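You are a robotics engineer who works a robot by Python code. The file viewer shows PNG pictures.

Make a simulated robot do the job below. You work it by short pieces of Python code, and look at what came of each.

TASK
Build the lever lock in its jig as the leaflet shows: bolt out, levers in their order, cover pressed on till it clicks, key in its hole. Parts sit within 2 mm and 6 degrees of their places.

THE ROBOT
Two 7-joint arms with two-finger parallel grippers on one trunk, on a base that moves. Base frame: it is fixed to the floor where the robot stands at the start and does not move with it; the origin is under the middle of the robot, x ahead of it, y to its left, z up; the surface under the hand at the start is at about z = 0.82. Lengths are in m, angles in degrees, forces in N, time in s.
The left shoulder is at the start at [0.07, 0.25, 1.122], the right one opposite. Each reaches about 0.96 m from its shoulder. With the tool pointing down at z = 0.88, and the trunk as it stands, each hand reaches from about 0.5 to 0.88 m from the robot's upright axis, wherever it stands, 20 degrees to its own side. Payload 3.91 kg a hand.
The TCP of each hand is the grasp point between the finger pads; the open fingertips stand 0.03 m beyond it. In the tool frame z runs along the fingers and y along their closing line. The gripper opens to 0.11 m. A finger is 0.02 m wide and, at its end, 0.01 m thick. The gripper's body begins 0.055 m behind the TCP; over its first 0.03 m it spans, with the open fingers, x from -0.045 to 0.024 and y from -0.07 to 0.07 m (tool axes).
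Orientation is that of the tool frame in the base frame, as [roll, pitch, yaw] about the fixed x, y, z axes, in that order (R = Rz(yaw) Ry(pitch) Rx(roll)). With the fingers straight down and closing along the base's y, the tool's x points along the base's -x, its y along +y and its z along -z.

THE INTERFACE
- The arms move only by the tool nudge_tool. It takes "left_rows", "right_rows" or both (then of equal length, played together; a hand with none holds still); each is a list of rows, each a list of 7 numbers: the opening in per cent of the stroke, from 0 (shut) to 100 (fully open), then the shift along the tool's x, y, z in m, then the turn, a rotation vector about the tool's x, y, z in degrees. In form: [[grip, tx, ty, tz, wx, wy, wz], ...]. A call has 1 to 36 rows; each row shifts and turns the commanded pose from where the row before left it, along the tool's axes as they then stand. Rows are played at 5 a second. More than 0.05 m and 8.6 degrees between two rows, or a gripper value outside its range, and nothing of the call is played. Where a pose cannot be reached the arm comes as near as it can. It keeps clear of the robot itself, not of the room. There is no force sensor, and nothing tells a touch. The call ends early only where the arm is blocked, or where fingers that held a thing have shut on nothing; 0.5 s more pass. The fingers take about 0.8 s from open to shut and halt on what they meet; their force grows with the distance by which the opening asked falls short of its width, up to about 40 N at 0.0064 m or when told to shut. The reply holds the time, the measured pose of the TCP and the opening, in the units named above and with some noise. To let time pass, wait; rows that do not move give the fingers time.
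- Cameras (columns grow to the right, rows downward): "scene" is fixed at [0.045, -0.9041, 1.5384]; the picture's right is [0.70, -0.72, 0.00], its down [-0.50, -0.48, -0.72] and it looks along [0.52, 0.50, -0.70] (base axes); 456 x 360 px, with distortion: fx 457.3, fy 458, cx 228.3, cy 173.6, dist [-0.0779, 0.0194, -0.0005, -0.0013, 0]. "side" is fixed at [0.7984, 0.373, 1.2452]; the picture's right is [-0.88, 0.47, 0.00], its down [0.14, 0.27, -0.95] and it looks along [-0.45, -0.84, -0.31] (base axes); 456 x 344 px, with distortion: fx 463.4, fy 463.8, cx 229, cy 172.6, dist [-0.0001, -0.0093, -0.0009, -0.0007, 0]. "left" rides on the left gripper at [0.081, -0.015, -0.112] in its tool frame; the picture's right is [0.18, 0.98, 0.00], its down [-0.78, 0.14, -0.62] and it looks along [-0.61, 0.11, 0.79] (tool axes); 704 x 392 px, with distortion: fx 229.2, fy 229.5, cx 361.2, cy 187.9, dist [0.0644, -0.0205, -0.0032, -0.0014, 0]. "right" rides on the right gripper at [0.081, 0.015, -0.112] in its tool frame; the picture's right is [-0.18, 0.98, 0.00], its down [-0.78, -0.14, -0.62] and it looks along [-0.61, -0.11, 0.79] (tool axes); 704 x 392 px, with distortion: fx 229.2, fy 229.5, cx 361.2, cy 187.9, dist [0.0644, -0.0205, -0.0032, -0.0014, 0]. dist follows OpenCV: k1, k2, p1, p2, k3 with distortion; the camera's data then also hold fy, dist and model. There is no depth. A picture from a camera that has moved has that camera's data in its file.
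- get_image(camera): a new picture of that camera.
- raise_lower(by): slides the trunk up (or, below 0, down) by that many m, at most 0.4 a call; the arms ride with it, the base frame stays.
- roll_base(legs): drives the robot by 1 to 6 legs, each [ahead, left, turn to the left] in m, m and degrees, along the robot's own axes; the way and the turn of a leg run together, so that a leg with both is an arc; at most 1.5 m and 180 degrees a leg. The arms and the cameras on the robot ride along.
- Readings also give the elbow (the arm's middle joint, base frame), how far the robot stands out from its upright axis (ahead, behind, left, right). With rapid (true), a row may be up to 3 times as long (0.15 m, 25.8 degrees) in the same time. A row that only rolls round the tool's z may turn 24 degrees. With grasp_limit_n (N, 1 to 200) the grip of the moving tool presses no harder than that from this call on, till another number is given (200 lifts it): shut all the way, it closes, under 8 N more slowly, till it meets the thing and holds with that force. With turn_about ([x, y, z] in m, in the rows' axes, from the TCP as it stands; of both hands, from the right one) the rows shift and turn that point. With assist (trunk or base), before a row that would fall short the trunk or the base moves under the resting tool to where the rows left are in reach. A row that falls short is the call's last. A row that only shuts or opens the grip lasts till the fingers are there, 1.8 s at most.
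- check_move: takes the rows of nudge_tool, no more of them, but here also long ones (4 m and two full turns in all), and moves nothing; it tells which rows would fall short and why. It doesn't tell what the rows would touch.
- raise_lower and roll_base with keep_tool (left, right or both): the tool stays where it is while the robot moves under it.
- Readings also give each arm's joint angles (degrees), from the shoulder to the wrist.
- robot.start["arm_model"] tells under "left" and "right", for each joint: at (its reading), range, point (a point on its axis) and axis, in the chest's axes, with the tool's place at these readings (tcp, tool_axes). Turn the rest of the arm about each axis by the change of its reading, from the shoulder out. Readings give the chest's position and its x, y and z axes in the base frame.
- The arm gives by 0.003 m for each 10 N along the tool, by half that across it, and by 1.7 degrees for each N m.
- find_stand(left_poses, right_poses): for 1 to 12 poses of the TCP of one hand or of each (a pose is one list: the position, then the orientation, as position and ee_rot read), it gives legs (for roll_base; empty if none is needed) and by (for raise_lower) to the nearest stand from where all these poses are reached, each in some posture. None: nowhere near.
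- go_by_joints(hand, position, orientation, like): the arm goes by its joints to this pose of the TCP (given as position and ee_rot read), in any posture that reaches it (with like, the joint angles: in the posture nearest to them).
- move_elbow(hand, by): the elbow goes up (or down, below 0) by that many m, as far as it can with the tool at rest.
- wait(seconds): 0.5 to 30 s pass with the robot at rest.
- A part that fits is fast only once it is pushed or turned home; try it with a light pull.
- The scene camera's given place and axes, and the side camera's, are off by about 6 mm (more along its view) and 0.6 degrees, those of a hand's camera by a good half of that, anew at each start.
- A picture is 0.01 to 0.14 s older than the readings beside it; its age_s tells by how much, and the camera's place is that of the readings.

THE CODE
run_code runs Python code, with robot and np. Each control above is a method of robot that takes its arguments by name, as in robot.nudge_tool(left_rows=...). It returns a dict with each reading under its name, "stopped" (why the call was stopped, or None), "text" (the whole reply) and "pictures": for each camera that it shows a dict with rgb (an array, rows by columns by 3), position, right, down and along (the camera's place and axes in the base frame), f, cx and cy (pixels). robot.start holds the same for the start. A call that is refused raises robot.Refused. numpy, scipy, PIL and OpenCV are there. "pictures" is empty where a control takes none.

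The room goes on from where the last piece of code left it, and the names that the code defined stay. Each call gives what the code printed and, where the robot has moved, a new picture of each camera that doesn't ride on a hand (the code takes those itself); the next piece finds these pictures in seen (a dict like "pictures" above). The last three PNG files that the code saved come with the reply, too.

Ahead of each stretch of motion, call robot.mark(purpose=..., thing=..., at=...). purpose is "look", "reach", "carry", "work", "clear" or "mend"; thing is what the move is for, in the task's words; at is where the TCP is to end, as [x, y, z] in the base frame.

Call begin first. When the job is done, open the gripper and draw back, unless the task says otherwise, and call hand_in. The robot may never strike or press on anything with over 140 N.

Request:
begin()

```text
The code runs in /workdir/runs/start0.
clock: 0.0
left_position: [0.4984, -0.0543, 1.1623]
left_ee_rot: [179.8, -0.2, 179.9]
left_width: 0.1099
left_joint angles: [111.6, 10.8, -81.4, 90.8, -68.2, 101.7, -96.2]
left_elbow: [0.4339, 0.3043, 1.2747]
right_position: [0.3229, -0.4834, 1.1727]
right_ee_rot: [-180.0, -0.1, 180.0]
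right_width: 0.1098
right_joint angles: [39.6, 106.6, -6.5, 120.5, -60.0, 111.2, -150.6]
right_elbow: [0.0139, -0.6327, 1.22]
trunk travel left (down, up): [-0.557, 0.383]
robot x, y, heading: [0.0039, 0.0017, -0.2]
stands out: [0.543, 0.29, 0.37, 0.717]
chest position: [0.0027, -0.0041, 1.1228]
chest axes: [[1.0, 0.0, -0.0028], [0.0, 1.0, 0.0019], [0.0028, -0.0019, 1.0]]
at 0 s; pictures: scene, side
```

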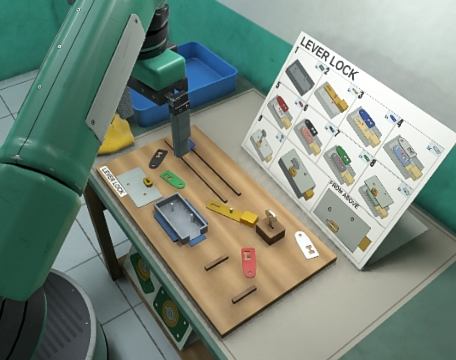

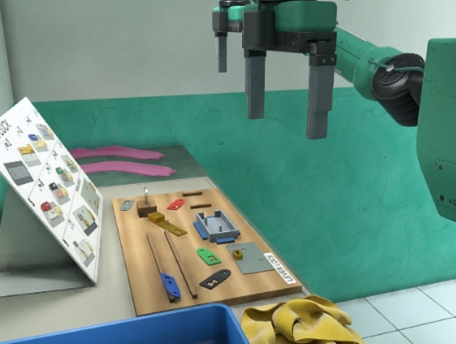

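```python
from PIL import Image
import cv2, json
print(robot.start.keys())
print(robot.start['text'])
print(json.dumps(robot.start['arm_model'],default=str))
pics={}
for c in ['scene','side','left','right']:
    r=robot.get_image(camera=c)
    p=r['pictures'][c]
    pics[c]=p
    print(c,{k:v for k,v in p.items() if k!='rgb'})
def save(p,name,scale=1,box=None):
    a=p['rgb'] if isinstance(p,dict) else p
    a=np.asarray(a).astype(np.uint8)
    if box: a=a[box[1]:box[3],box[0]:box[2]]
    a=cv2.resize(a,None,fx=scale,fy=scale,interpolation=cv2.INTER_CUBIC)
    Image.fromarray(a).save(name)
save(pics['scene'],'scene.png',3)
save(pics['left'],'left.png',2)
save(pics['right'],'right.png',2)
```

```text
dict_keys(['stopped', 'text', 'clock', 'left_position', 'left_ee_rot', 'left_width', 'left_joint angles', 'left_elbow', 'right_position', 'right_ee_rot', 'right_width', 'right_joint angles', 'right_elbow', 'trunk travel left (down, up)', 'robot x, y, heading', 'stands out', 'chest position', 'chest axes', 'pictures', 'arm_model'])
clock: 0.0
left_position: [0.4984, -0.0543, 1.1623]
left_ee_rot: [179.8, -0.2, 179.9]
left_width: 0.1099
left_joint angles: [111.6, 10.8, -81.4, 90.8, -68.2, 101.7, -96.2]
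left_elbow: [0.4339, 0.3043, 1.2747]
right_position: [0.3229, -0.4834, 1.1727]
right_ee_rot: [-180.0, -0.1, 180.0]
right_width: 0.1098
right_joint angles: [39.6, 106.6, -6.5, 120.5, -60.0, 111.2, -150.6]
right_elbow: [0.0139, -0.6327, 1.22]
trunk travel left (down, up): [-0.557, 0.383]
robot x, y, heading: [0.0039, 0.0017, -0.2]
stands out: [0.543, 0.29, 0.37, 0.717]
chest position: [0.0027, -0.0041, 1.1228]
chest axes: [[1.0, 0.0, -0.0028], [0.0, 1.0, 0.0019], [0.0028, -0.0019, 1.0]]
{"left": {"at": [111.64, 10.8, -81.37, 90.76, -68.22, 101.65, -96.17], "range": [[-66.0, 170.0], [-23.0, 147.0], [-147.0, 147.0], [2.0, 144.0], [-164.0, 164.0], [-115.0, 115.0], [-172.0, 172.0]], "point": [[0.0669, 0.1765, 0.0002], [0.0669, 0.2521, 0.0], [0.1763, 0.2747, 0.0438], [0.434, 0.3079, 0.15], [0.4646, 0.1962, 0.1816], [0.4908, -0.0486, 0.2333], [0.4911, -0.0488, 0.1783]], "axis": [[0.0, -1.0, 0.0019], [-0.3713, 0.0017, 0.9285], [-0.912, -0.1881, -0.3644], [0.3932, -0.1492, -0.9073], [-0.1042, 0.9732, -0.2051], [0.9942, 0.1073, 0.0043], [-0.0046, 0.0028, 1.0]], "slides": [false, false, false, false, false, false, false], "tcp": [0.4917, -0.0492, 0.0433], "tool_axes": [[-1.0, 0.0001, -0.0046], [0.0001, 1.0, -0.0028], [0.0046, -0.0028, -1.0]]}, "right": {"at": [39.62, 106.59, -6.52, 120.47, -59.96, 111.18, -150.63], "range": [[-66.0, 170.0], [-23.0, 147.0], [-147.0, 147.0], [2.0, 144.0], [-164.0, 164.0], [-115.0, 115.0], [-172.0, 172.0]], "point": [[0.0669, -0.1723, 0.0008], [0.0669, -0.2479, 0.001], [0.045, -0.3629, 0.0275], [0.0105, -0.6317, 0.1005], [0.1118, -0.5942, 0.153], [0.3157, -0.4789, 0.2445], [0.316, -0.479, 0.1895]], "axis": [[0.0, -1.0, 0.0019], [-0.7685, -0.0012, -0.6398], [-0.1827, -0.9579, 0.2213], [-0.5219, 0.2852, 0.8039], [0.8108, 0.4586, 0.3637], [-0.4906, 0.8713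, -0.005], [0.0046, -0.0031, -1.0]], "slides": [false, false, false, false, false, false, false], "tcp": [0.3166, -0.4794, 0.0545], "tool_axes": [[-1.0, -0.0003, -0.0046], [-0.0002, 1.0, -0.0031], [0.0046, -0.0031, -1.0]]}}
scene {'position': array([ 0.045 , -0.9041,  1.5384]), 'right': array([ 0.6953, -0.7187,  0.    ]), 'down': array([-0.5001, -0.4838, -0.7182]), 'along': array([ 0.5162,  0.4994, -0.6958]), 'f': 457.3, 'cx': 228.3, 'cy': 173.6, 'fy': 458.0, 'dist': array([-0.0779,  0.0194, -0.0005, -0.0013,  0.    ]), 'model': 'radial', 'age_s': 0.066}
side {'position': array([0.7984, 0.373 , 1.2452]), 'right': array([-0.883 ,  0.4693,  0.    ]), 'down': array([ 0.1433,  0.2696, -0.9522]), 'along': array([-0.4469, -0.8408, -0.3054]), 'f': 463.4, 'cx': 229.0, 'cy': 172.6, 'fy': 463.8, 'dist': array([-0.0001, -0.0093, -0.0009, -0.0007,  0.    ]), 'model': 'radial', 'age_s': 0.114}
left {'position': array([ 0.4171, -0.0686,  1.2748]), 'right': array([-0.1789,  0.9839,  0.0023]), 'down': array([0.7759, 0.1396, 0.6153]), 'along': array([ 0.605 ,  0.1119, -0.7883]), 'f': 229.2, 'cx': 361.2, 'cy': 187.9, 'fy': 229.5, 'dist': array([ 0.0644, -0.0205, -0.0032, -0.0014,  0.    ]), 'model': 'radial', 'age_s': 0.041}
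right {'position': array([ 0.2418, -0.4694,  1.2843]), 'right': array([1.775e-01, 9.841e-01, 4.000e-04]), 'down': array([ 0.7758, -0.1401,  0.6153]), 'along': array([ 0.6055, -0.1089, -0.7883]), 'f': 229.2, 'cx': 361.2, 'cy': 187.9, 'fy': 229.5, 'dist': array([ 0.0644, -0.0205, -0.0032, -0.0014,  0.    ]), 'model': 'radial', 'age_s': 0.049}
at 0 s; pictures: scene.png, left.png, right.png
```

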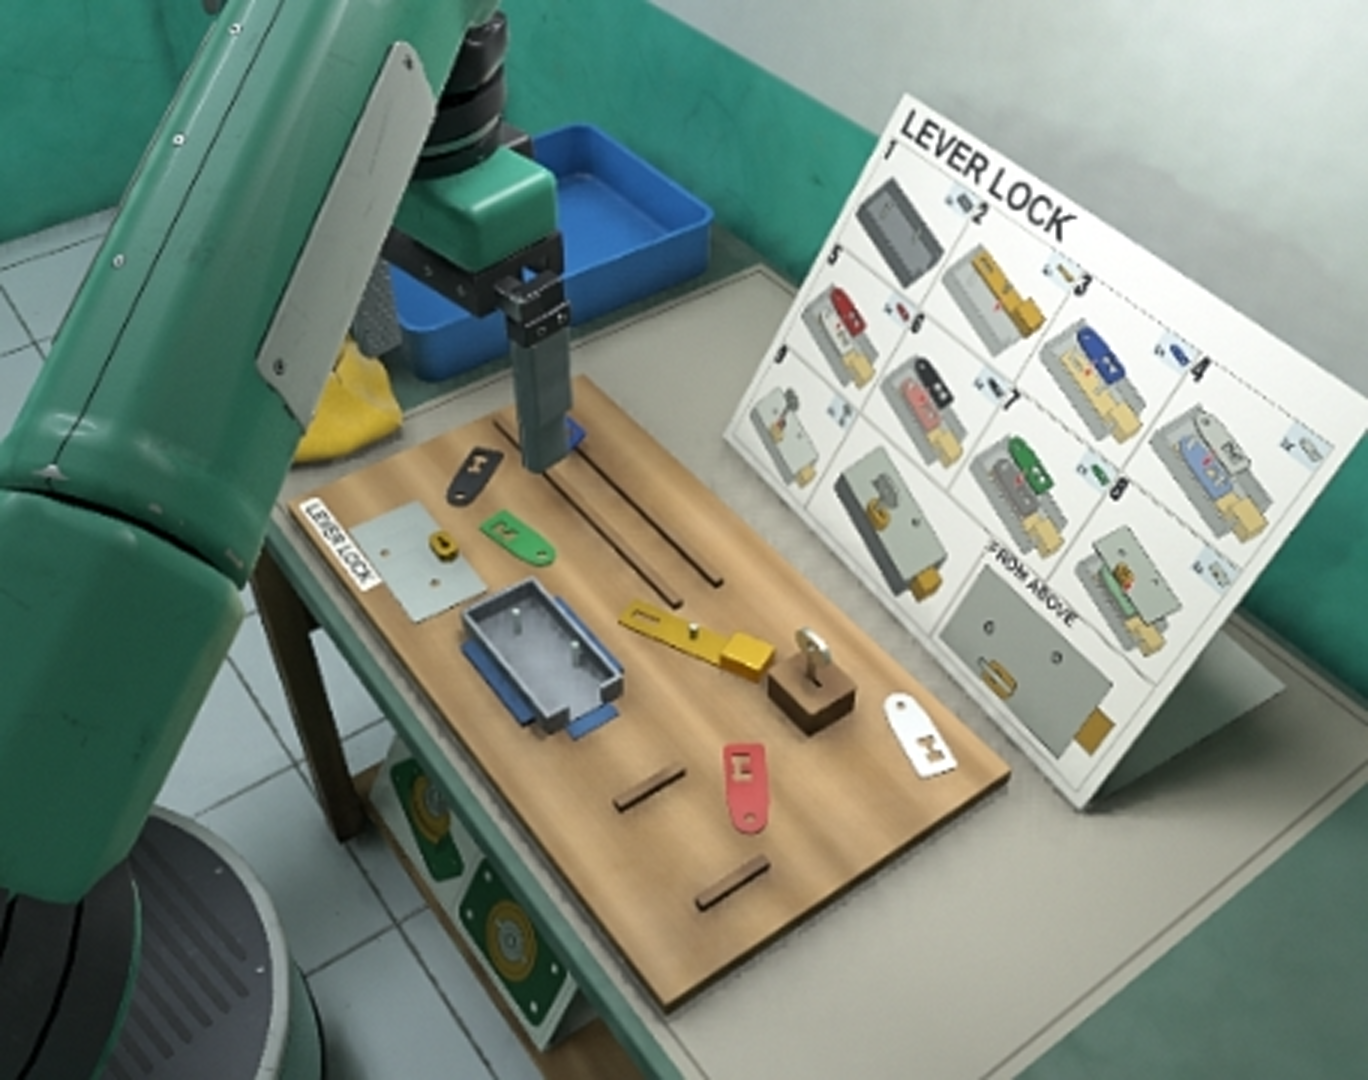

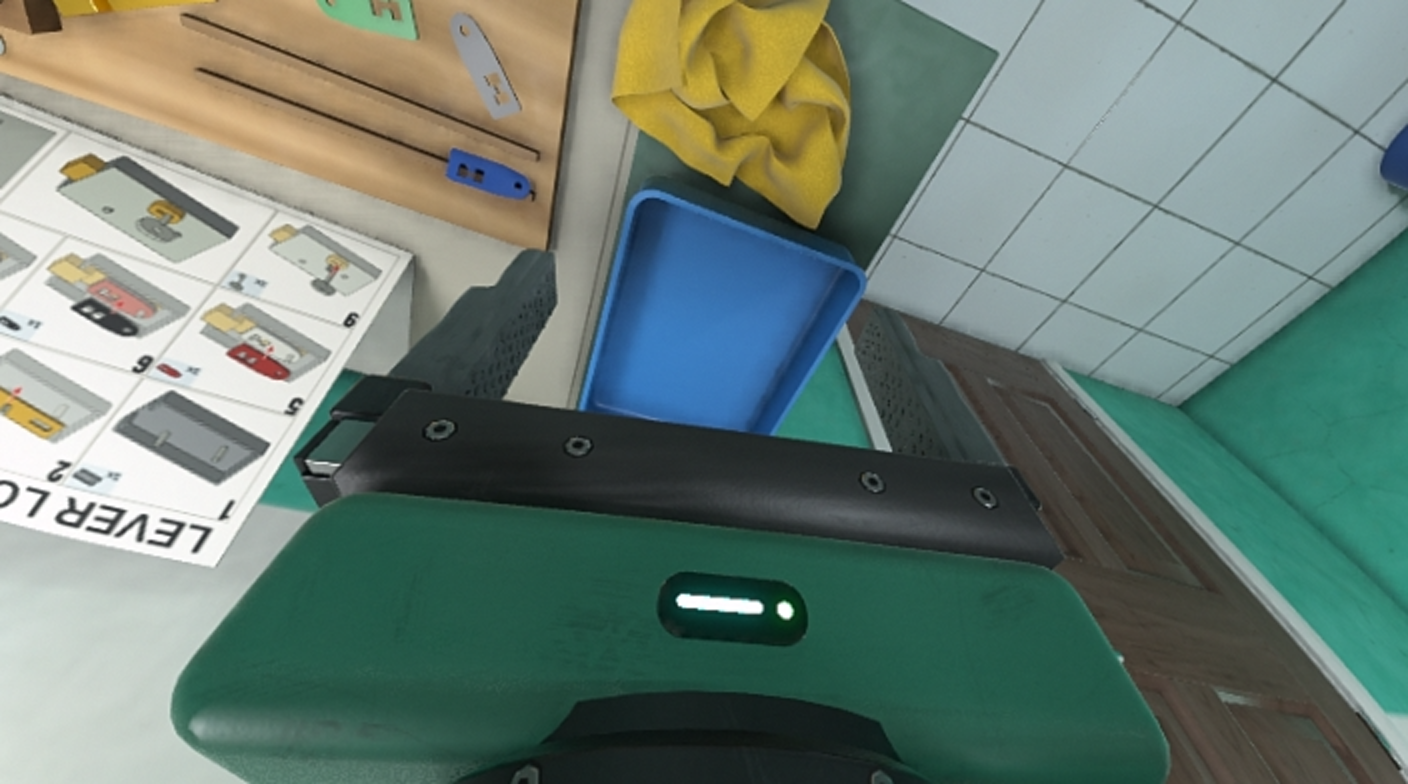

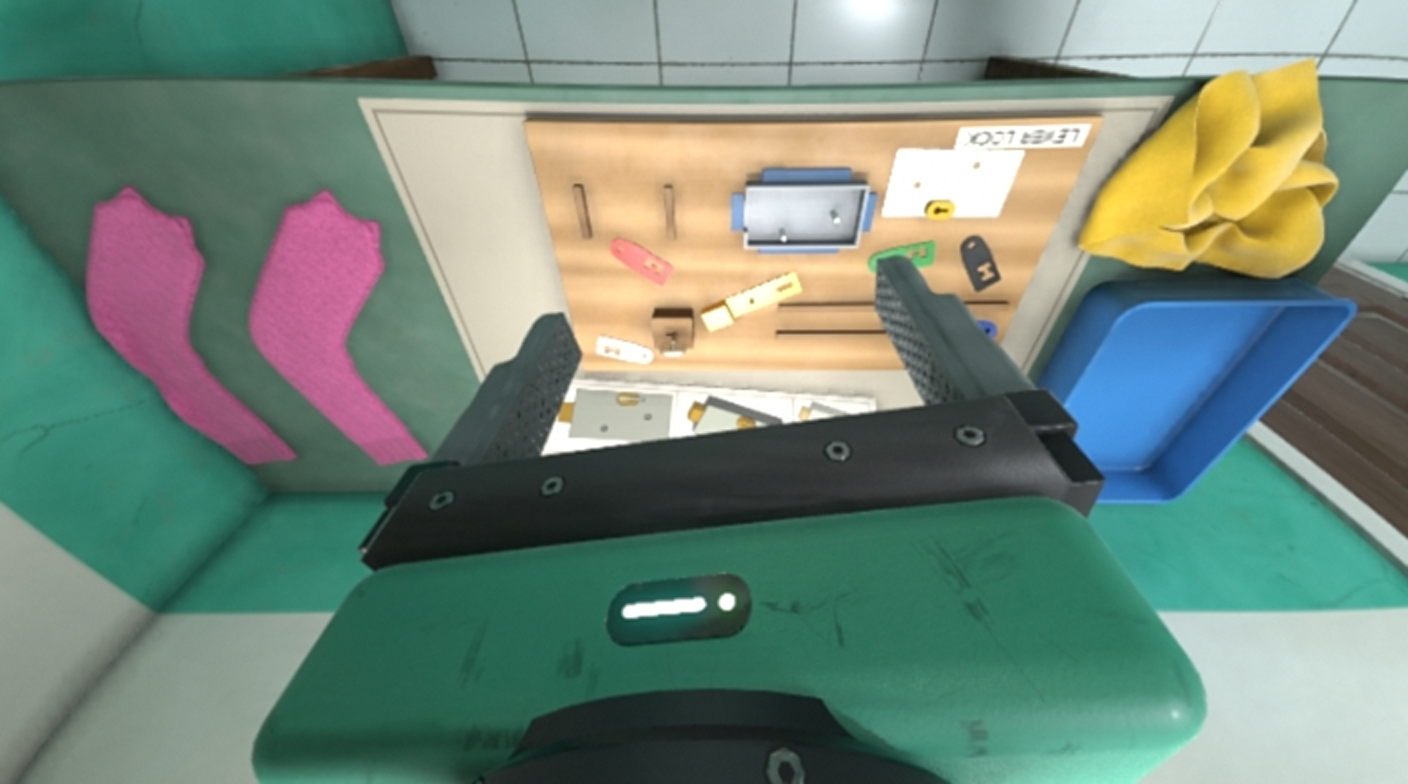

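```python
def avg(c,n=8):
    acc=None
    for i in range(n):
        p=robot.get_image(camera=c)['pictures'][c]
        a=np.asarray(p['rgb']).astype(float)
        acc=a if acc is None else acc+a
        if i==0: P={k:[np.array(p[k])] for k in ['position','right','down','along']}
        else:
            for k in P: P[k].append(np.array(p[k]))
    q=dict(p); q['rgb']=acc/n
    for k in P: q[k]=np.mean(P[k],0)
    return q
P0={c:avg(c,8) for c in ['scene','side','left','right']}
def save(p,name,scale=1,box=None,rot=False,gamma=1):
    a=p['rgb'] if isinstance(p,dict) else p
    a=np.asarray(a).astype(np.float32)
    if box: a=a[box[1]:box[3],box[0]:box[2]]
    a=cv2.resize(a,None,fx=scale,fy=scale,interpolation=cv2.INTER_LANCZOS4)
    a=np.clip(a,0,255)
    if gamma!=1: a=255*(a/255)**gamma
    if rot: a=a[::-1,::-1]
    Image.fromarray(a.astype(np.uint8)).save(name)
save(P0['scene'],'a.png',6,(236,25,456,275))
save(P0['left'],'b.png',6,(0,40,220,290),rot=True)
save(P0['side'],'c.png',6,(90,170,320,320))
print(robot.get_image(camera='side')['text'])
```

```text
taken
at 0 s; pictures: a.png, b.png, c.png
```

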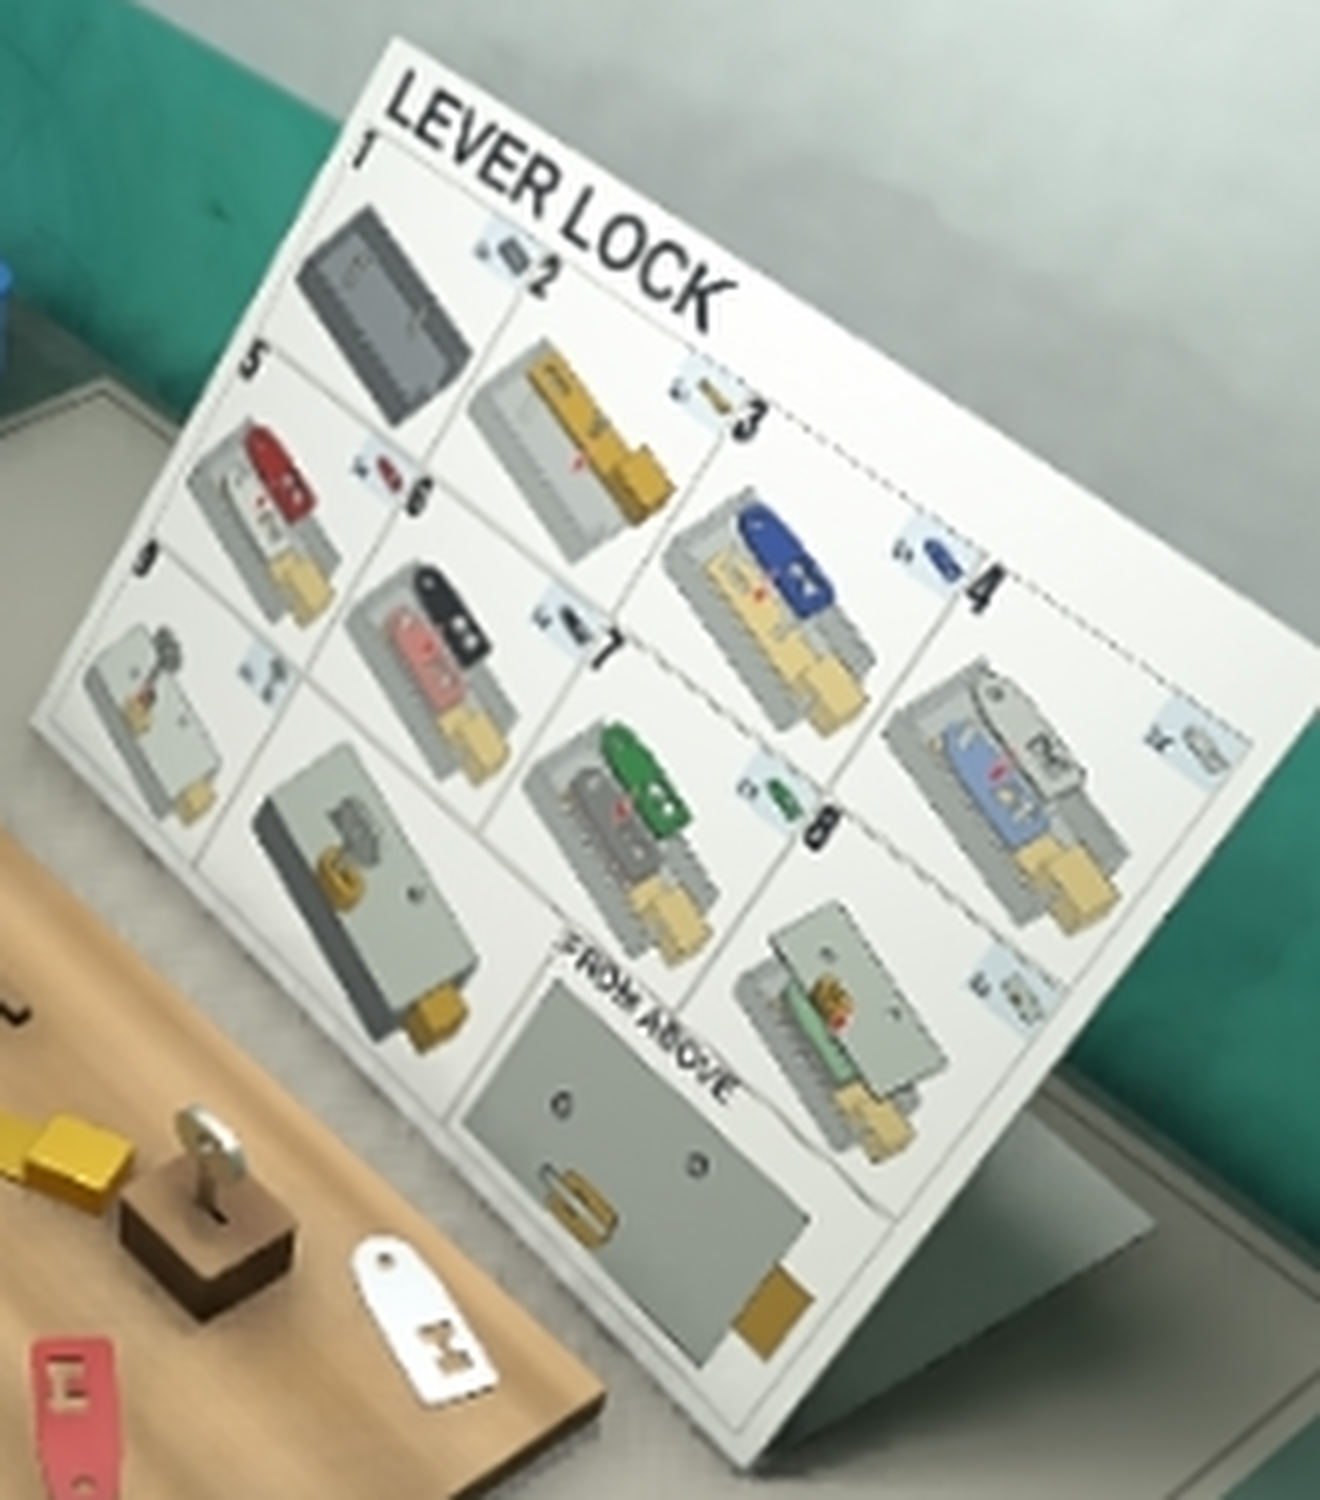

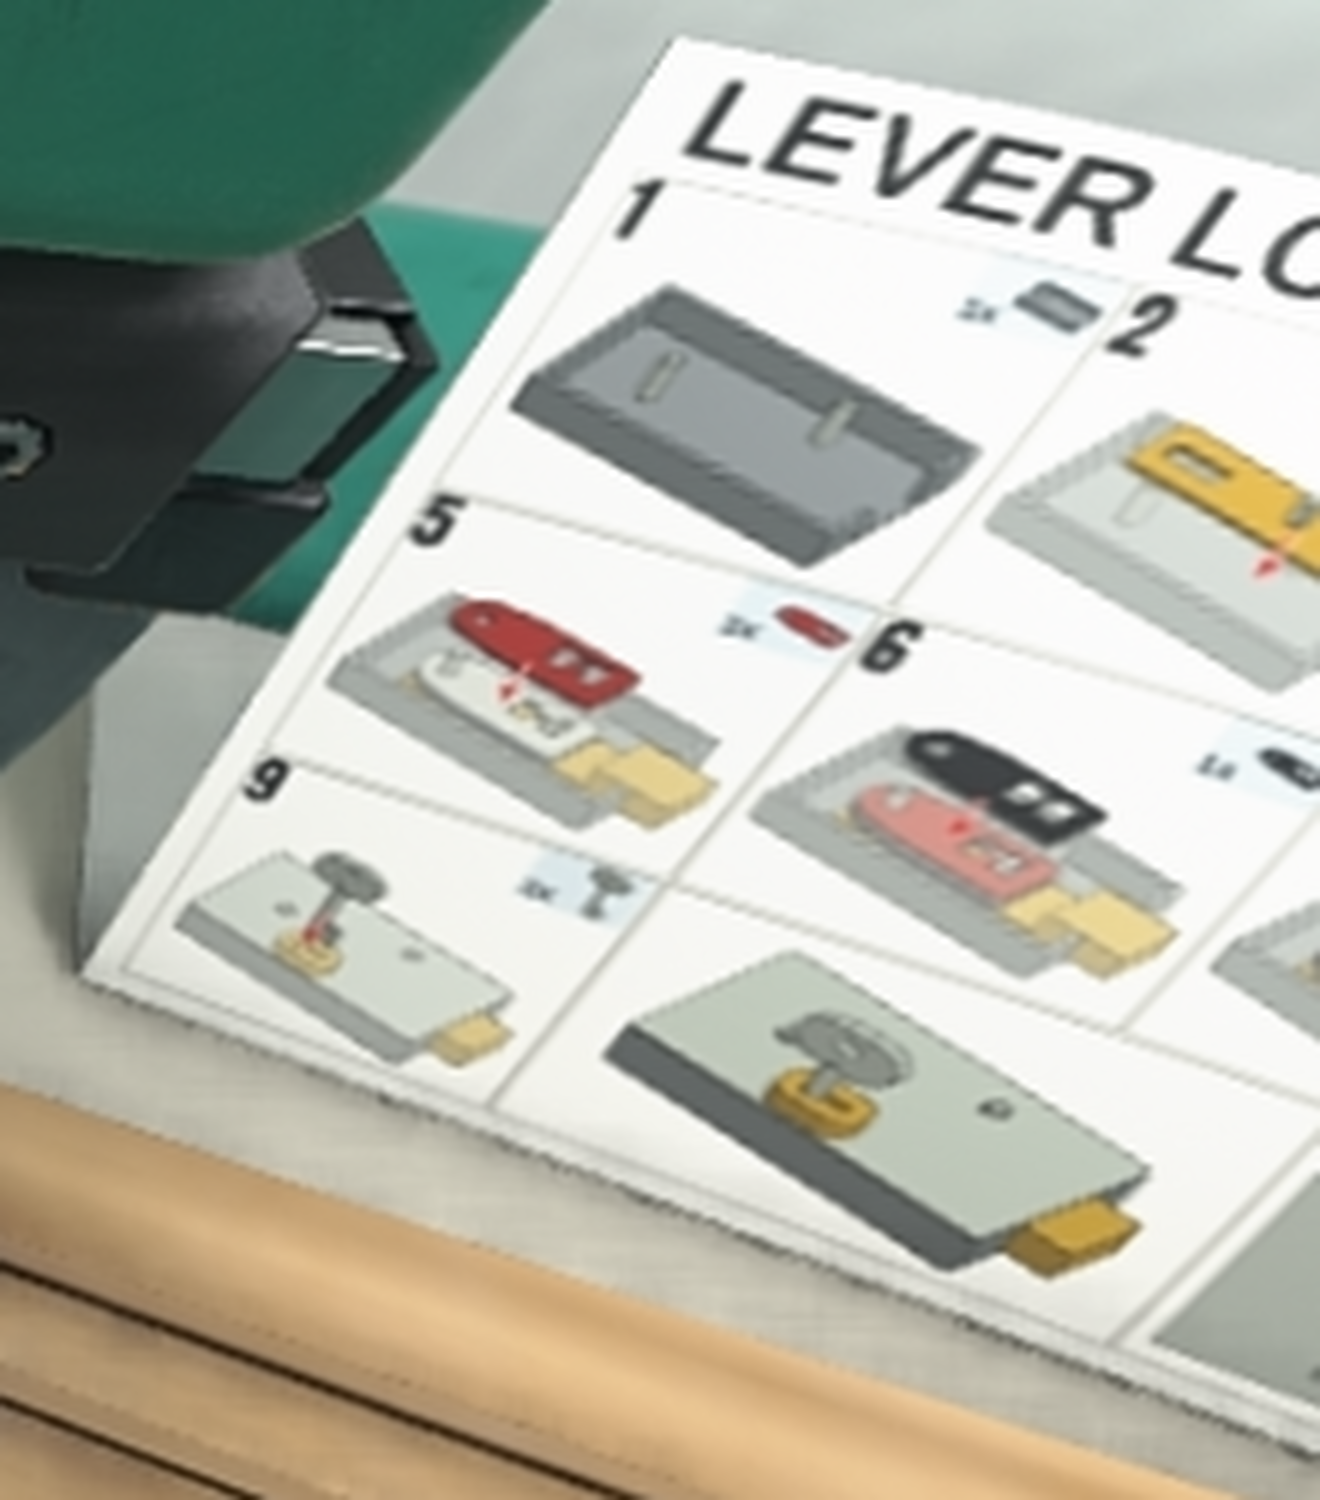

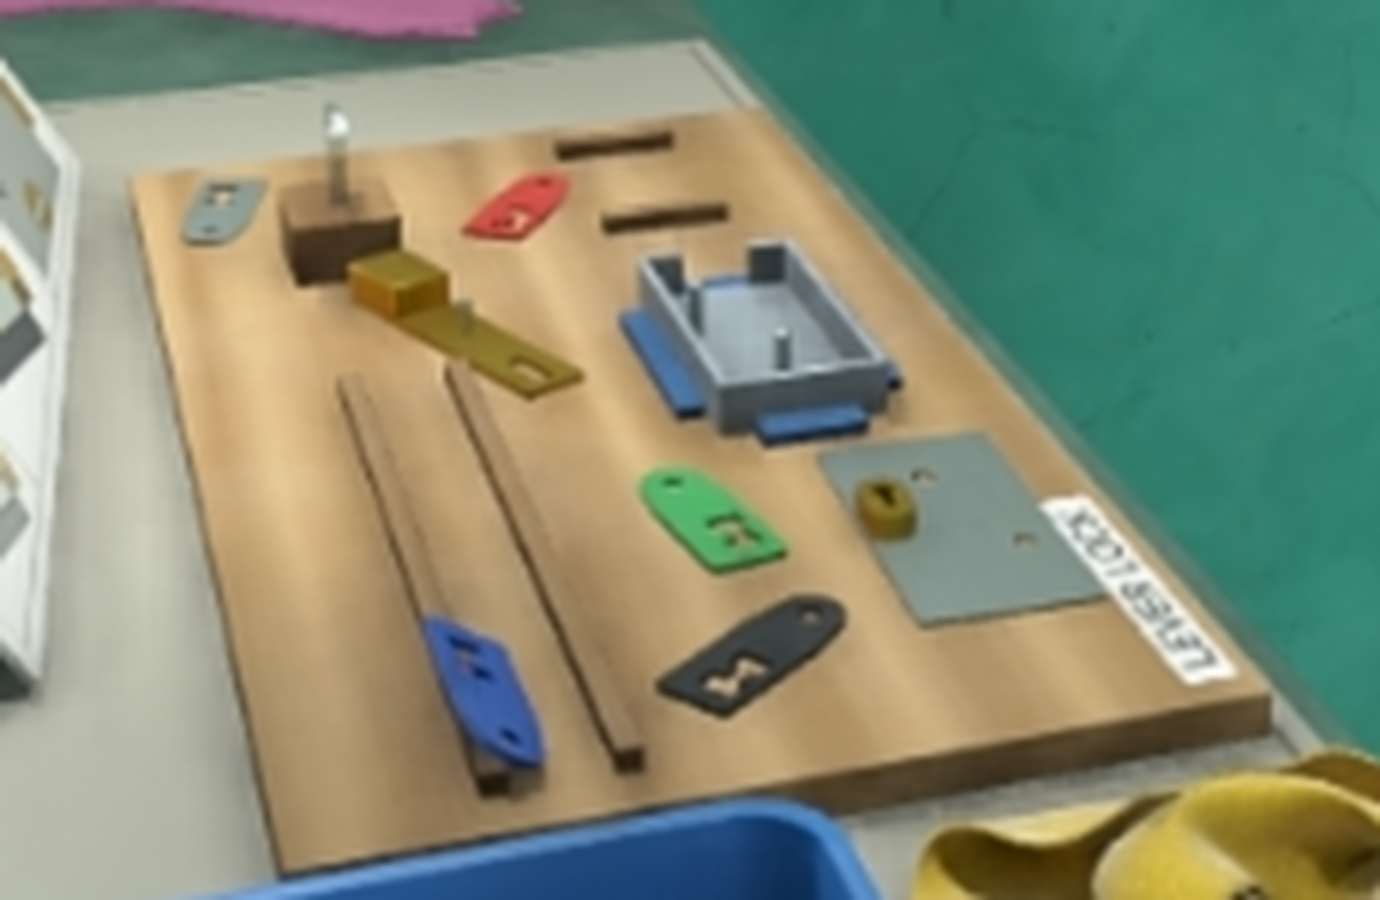

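```python
save(P0['scene'],'a.png',9,(90,120,240,260))
save(P0['scene'],'b.png',9,(190,180,345,340))
save(P0['right'],'c.png',5,(255,50,560,200),gamma=1.8)
```

```text
at 0 s; pictures: a.png, b.png, c.png
```

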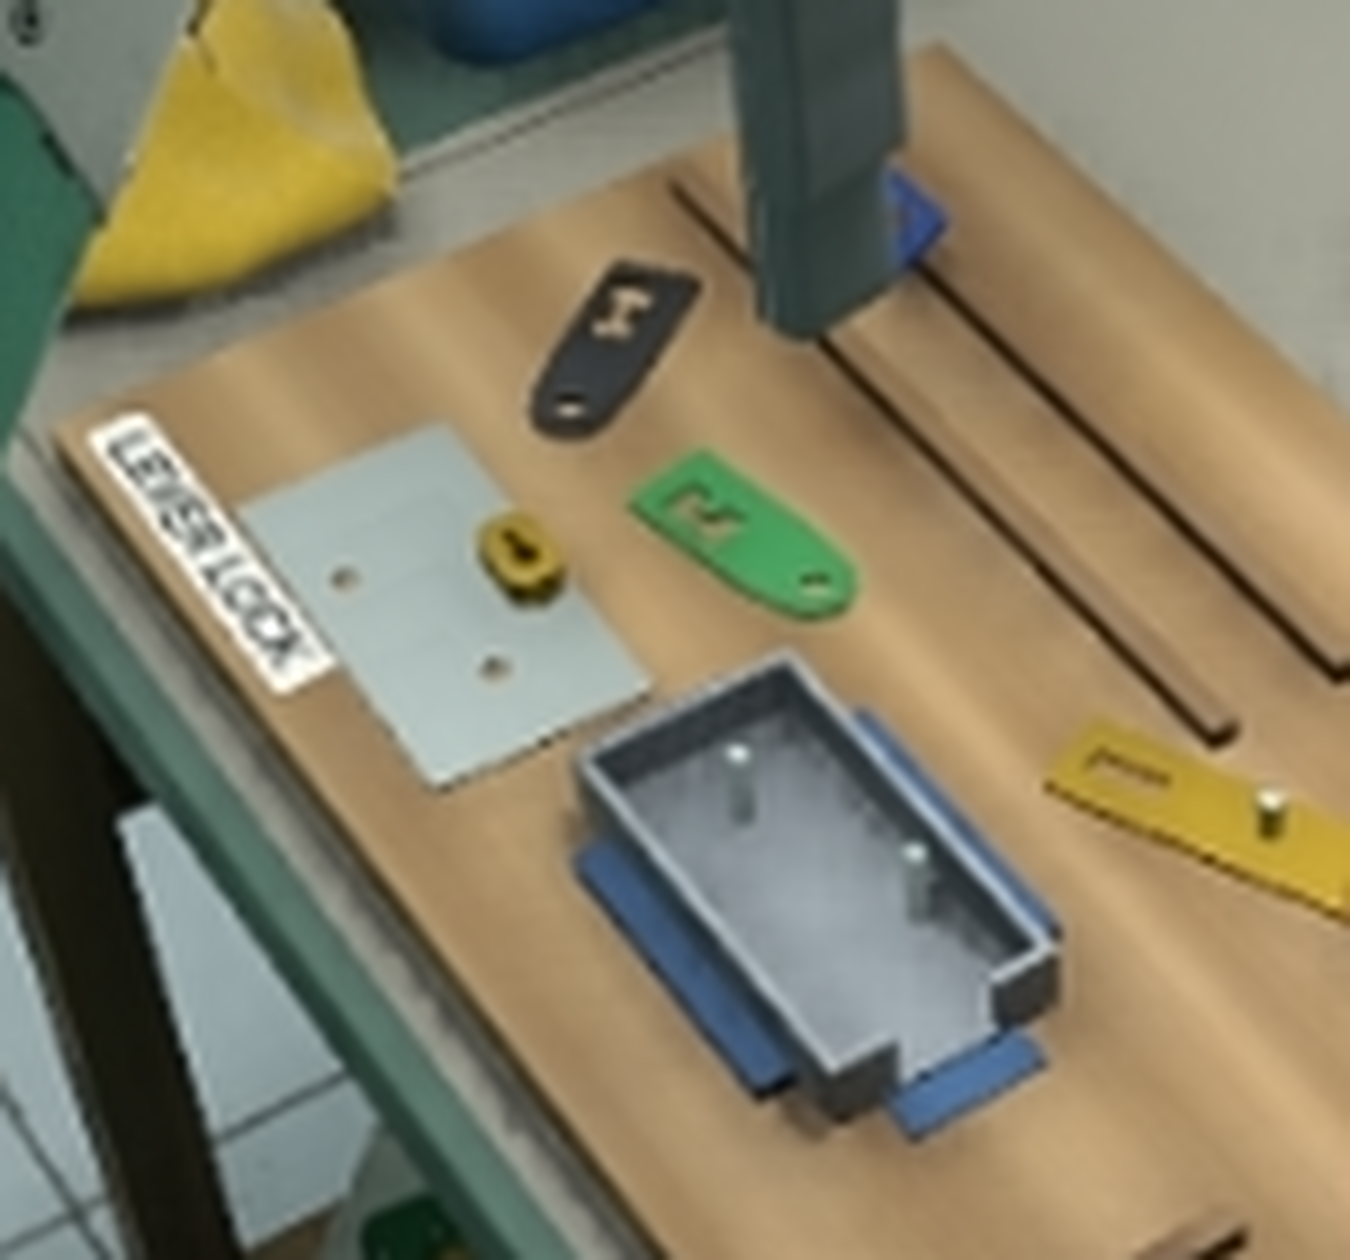

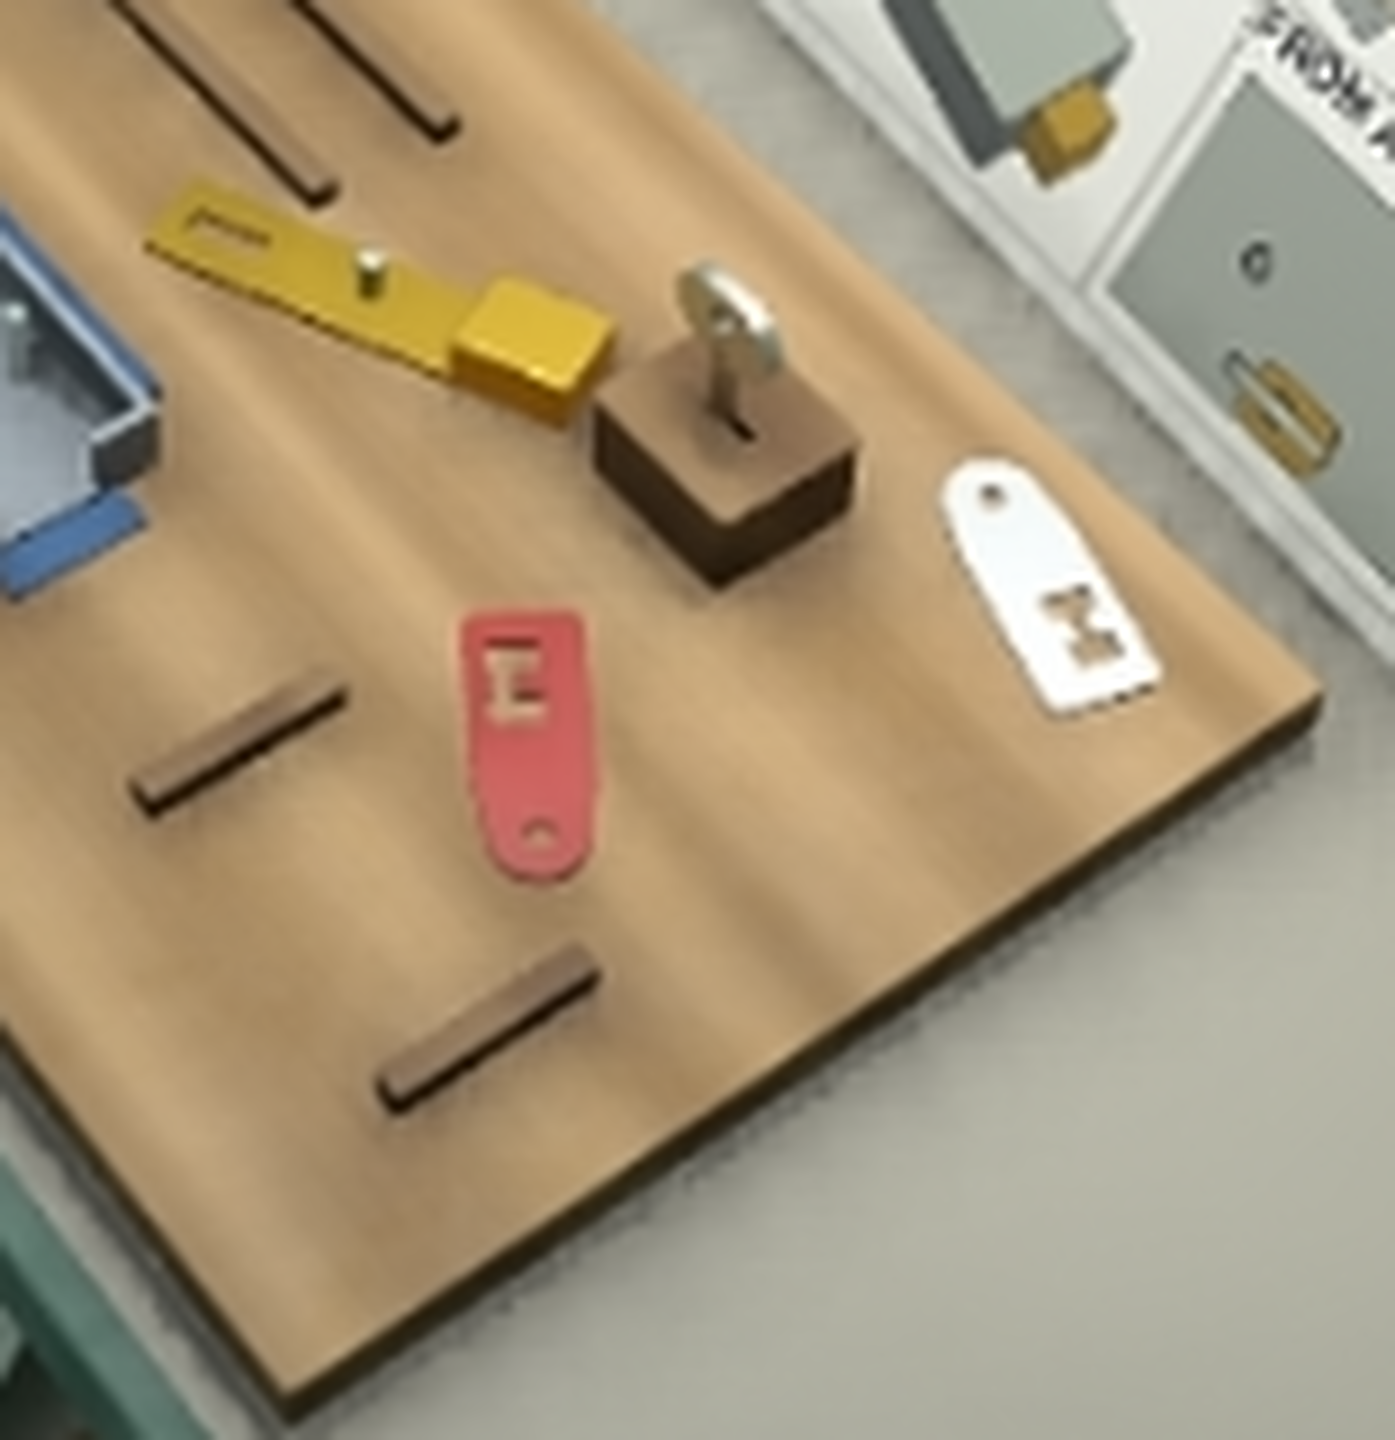

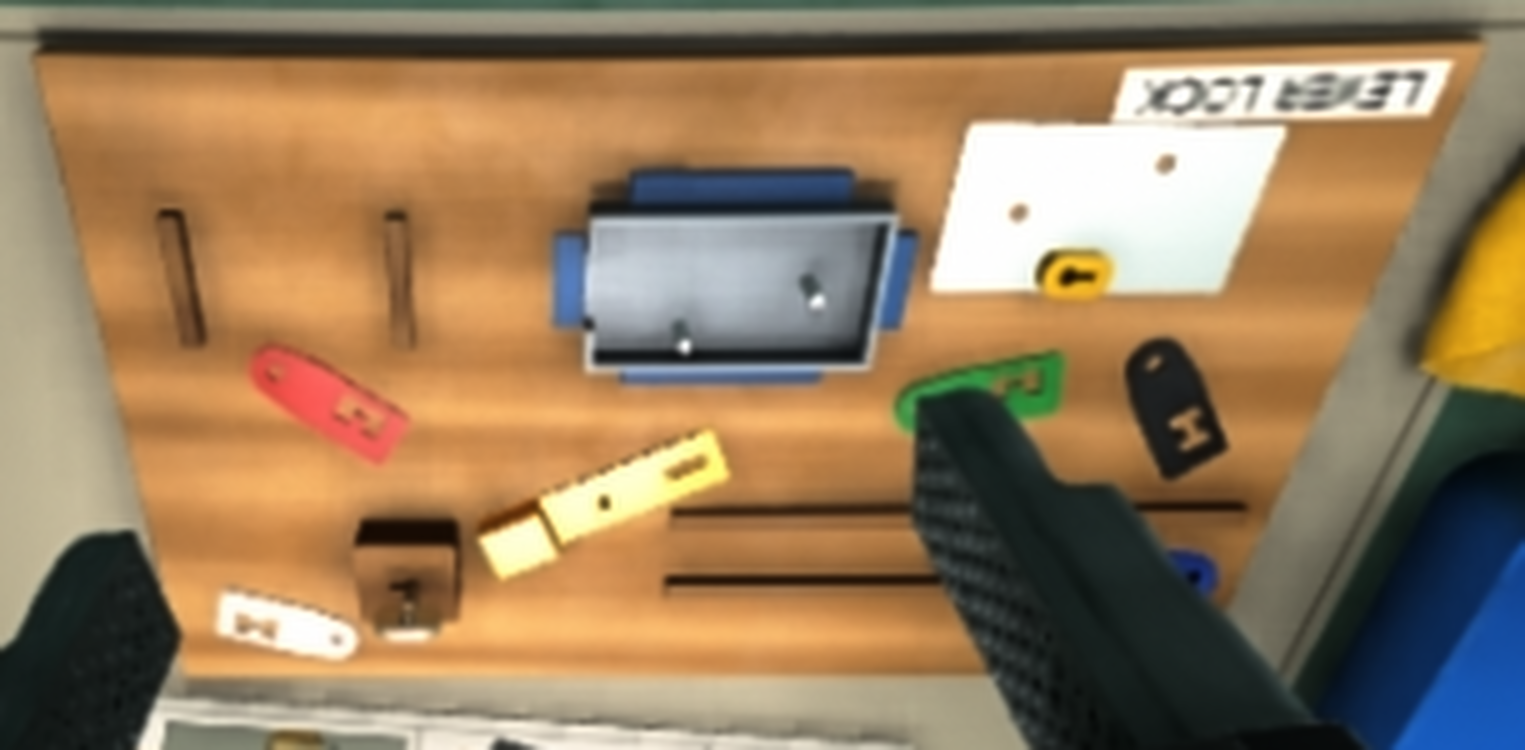

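```python
from scipy.spatial.transform import Rotation as Rot
from scipy.optimize import least_squares
np.set_printoptions(precision=4,suppress=True,linewidth=160)
def camR(p):
    R=np.array([p['right'],p['down'],p['along']]).T
    U,S,Vt=np.linalg.svd(R); return U@Vt
def Kof(p): return np.array([[p['f'],0,p['cx']],[0,p['fy'],p['cy']],[0,0,1.]])
def proj(p,X):
    X=np.asarray(X,float); sh=X.shape[:-1]
    Y=(X.reshape(-1,3)-p['position'])@camR(p)
    x=Y[:,0]/Y[:,2]; y=Y[:,1]/Y[:,2]
    k1,k2,p1,p2,k3=p['dist']; r2=x*x+y*y
    d=1+k1*r2+k2*r2**2+k3*r2**3
    xd=x*d+2*p1*x*y+p2*(r2+2*x*x); yd=y*d+p1*(r2+2*y*y)+2*p2*x*y
    o=np.stack([p['f']*xd+p['cx'],p['fy']*yd+p['cy']],-1)
    o[(Y[:,2]<=0)|(r2>4.5)]=-1000
    return o.reshape(sh+(2,))
def ray(p,uv):
    uv=np.asarray(uv,float).reshape(-1,1,2)
    n=cv2.undistortPointsIter(uv,Kof(p),np.array(p['dist']),None,None,(3,100,1e-10)).reshape(-1,2)
    d=np.c_[n,np.ones(len(n))]@camR(p).T
    return d/np.linalg.norm(d,axis=1)[:,None]
def onz(p,uv,z):
    d=ray(p,uv); t=(z-p['position'][2])/d[:,2]
    return (p['position']+d*t[:,None]).squeeze()
def tri(obs):
    A=np.zeros((3,3));b=np.zeros(3)
    for p,uv in obs:
        d=ray(p,uv)[0]; M=np.eye(3)-np.outer(d,d); A+=M; b+=M@p['position']
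    X=np.linalg.solve(A,b)
    return X,[np.round(proj(p,X)-uv,2) for p,uv in obs]
def cp(uv,scale,box): return np.array(box[:2])+(np.array(uv,float)+0.5)/scale-0.5
sa=lambda u,v:('scene',cp((u,v),9,(90,120)))
sb=lambda u,v:('scene',cp((u,v),9,(190,180)))
rc=lambda u,v:('right',cp((u,v),5,(255,50)))
sd=lambda u,v:('side',cp((u,v),6,(90,170)))
lf=lambda u,v:('left',cp((u,v),2,(0,0)))
OBS={
'b_nl':[sa(52,432),rc(1485,42),sd(1270,692)],
'b_nr':[sb(288,1393),rc(36,55),sd(762,107)],
'b_fr':[sb(1324,690),rc(184,676),sd(130,178)],
'b_fl':[sa(940,42),sd(280,873),lf(546,250)],
'red_h':[sb(540,833),rc(274,373),sd(545,182)],
'white_h':[sb(992,494),rc(336,638),sd(208,232)],
'black_h':[sa(571,406),rc(1154,361),sd(812,611),lf(464,31)],
'green_h':[sa(815,585),sd(672,484)],
'cov_h1':[sa(345,578),rc(1166,163),sd(1024,541)],
'cov_h2':[sa(494,668),rc(1019,212),sd(922,476)],
'pin1':[sa(737,753),rc(816,299),sd(783,333)],
'pin2':[sa(916,853),rc(684,345),sd(695,291)],
'case_nl':[sa(580,762),rc(896,215),sd(888,362)],
'case_fl':[sa(790,652),rc(870,368),sd(718,386)],
'case_nr':[sa(836,1070),rc(591,218),sd(786,240)],
'case_fr':[sa(1058,945),rc(588,370),sd(640,256)],
'blue_h':[rc(1194,577),sd(511,737),lf(517,186)],
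'stump':[sb(371,258),sd(463,303)],
'keytop':[sb(735,275),rc(408,634),sd(335,110)],
}
for k,o in OBS.items():
    X,e=tri([(P0[c],uv) for c,uv in o]); print(k,X,e)
```

```text
b_nl [ 0.3744 -0.1671  0.8324] [array([ 0.1 , -0.26]), array([-0.61,  0.16]), array([0.49, 0.04])]
b_nr [ 0.2886 -0.6521  0.8354] [array([-0.51, -0.88]), array([-1.53,  0.99]), array([0.61, 0.73])]
b_fr [ 0.5514 -0.7001  0.8332] [array([ 0.8 , -0.38]), array([-0.19,  0.99]), array([1.47, 0.86])]
b_fl [ 0.6382 -0.2113  0.8303] [array([0.17, 0.12]), array([3.55, 1.71]), array([-1.6,  2.3])]
red_h [ 0.4082 -0.6066  0.8383] [array([ 0.13, -0.31]), array([-0.55,  1.06]), array([1.01, 0.55])]
white_h [ 0.5412 -0.6194  0.8366] [array([ 0.66, -0.04]), array([-0.13,  1.42]), array([1.75, 0.88])]
black_h [ 0.469  -0.2569  0.8352] [array([-0.12, -0.  ]), array([0.2 , 0.92]), array([1.32, 1.35]), array([-2.07, -0.32])]
green_h [ 0.471  -0.3498  0.8364] [array([ 0.81, -0.27]), array([0.96, 0.14])]
cov_h1 [ 0.3923 -0.2664  0.8363] [array([0.16, 0.  ]), array([-0.46,  0.7 ]), array([0.85, 0.04])]
cov_h2 [ 0.3989 -0.3163  0.837 ] [array([ 0.37, -0.12]), array([-0.47,  0.69]), array([1.09, 0.12])]
pin1 [ 0.4092 -0.3935  0.8579] [array([0.17, 0.09]), array([-0.31,  0.97]), array([0.96, 0.16])]
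pin2 [ 0.4184 -0.4428  0.8561] [array([0.34, 0.09]), array([-0.2 ,  1.01]), array([1.1 , 0.22])]
case_nl [ 0.3856 -0.3651  0.8534] [array([-0.28, -0.41]), array([-0.87,  0.59]), array([0.49, 0.28])]
case_fl [ 0.4419 -0.3738  0.8531] [array([ 0.21, -0.44]), array([-0.93,  1.06]), array([1.5 , 0.51])]
case_nr [ 0.3674 -0.4722  0.8543] [array([-0.02, -0.32]), array([-0.85,  1.3 ]), array([1.13, 0.42])]
case_fr [ 0.4222 -0.4816  0.8551] [array([-0.27, -0.23]), array([-0.8 ,  1.27]), array([1.  , 0.54])]
blue_h [ 0.573  -0.2275  0.8414] [array([-0.01,  0.57]), array([1.65, 1.15]), array([-1.13,  0.51])]
stump [ 0.4896 -0.4837  0.8503] [array([ 0.99, -0.46]), array([1.01, 0.26])]
keytop [ 0.505  -0.5698  0.8969] [array([-0.23,  0.55]), array([-0.19,  1.77]), array([1.07, 0.62])]
at 0 s; pictures: none, as the robot has not moved
```

```python
from PIL import ImageDraw
def ortho(p,c,w,h,z,res=0.0004,yaw=0,gamma=1,grid=0.02,name=None,marks=None):
    # picture: up = +x (turned by yaw), left = +y
    W=int(w/res);H=int(h/res)
    a=np.radians(yaw); ex=np.array([np.cos(a),np.sin(a)]); ey=np.array([-np.sin(a),np.cos(a)])
    J,I=np.meshgrid(np.arange(W),np.arange(H))
    U=(H/2-I)*res; V=(W/2-J)*res
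    XY=np.array(c[:2])+U[...,None]*ex+V[...,None]*ey
    X=np.concatenate([XY,np.full((H,W,1),z)],-1)
    uv=proj(p,X).astype(np.float32)
    im=cv2.remap(np.asarray(p['rgb']).astype(np.float32),uv[...,0],uv[...,1],cv2.INTER_CUBIC)
    im=np.clip(im,0,255)
    if gamma!=1: im=255*(im/255)**gamma
    im=Image.fromarray(im.astype(np.uint8)); d=ImageDraw.Draw(im,'RGBA')
    if grid:
        for k in range(-60,61):
            i=H/2-k*grid/res; j=W/2-k*grid/res
            if 0<=i<H: d.line([(0,i),(W,i)],fill=(0,255,255,70)); d.text((2,i),'%d'%round(k*grid*1000),fill=(255,0,255,255))
            if 0<=j<W: d.line([(j,0),(j,H)],fill=(0,255,255,70)); d.text((j+2,2),'%d'%round(k*grid*1000),fill=(255,0,255,255))
    if marks is not None:
        for m in marks:
            m=np.atleast_2d(m)[:,:2]-np.array(c[:2]); pts=[(W/2-q@ey/res,H/2-q@ex/res) for q in m]
            if len(pts)==1: d.ellipse([pts[0][0]-2,pts[0][1]-2,pts[0][0]+2,pts[0][1]+2],fill=(255,0,0,255))
            else: d.line(pts,fill=(255,0,0,200))
    if name: im.save(name)
    return im
ortho(P0['scene'],(0.463,-0.433),0.52,0.30,0.837,yaw=-10,name='a.png')
ortho(P0['right'],(0.463,-0.433),0.52,0.30,0.837,yaw=-10,name='b.png',gamma=1.8)
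ortho(P0['left'],(0.52,-0.26),0.2,0.2,0.837,res=0.0002,yaw=-10,name='c.png')
```

```text
at 0 s; pictures: a.png, b.png, c.png
```

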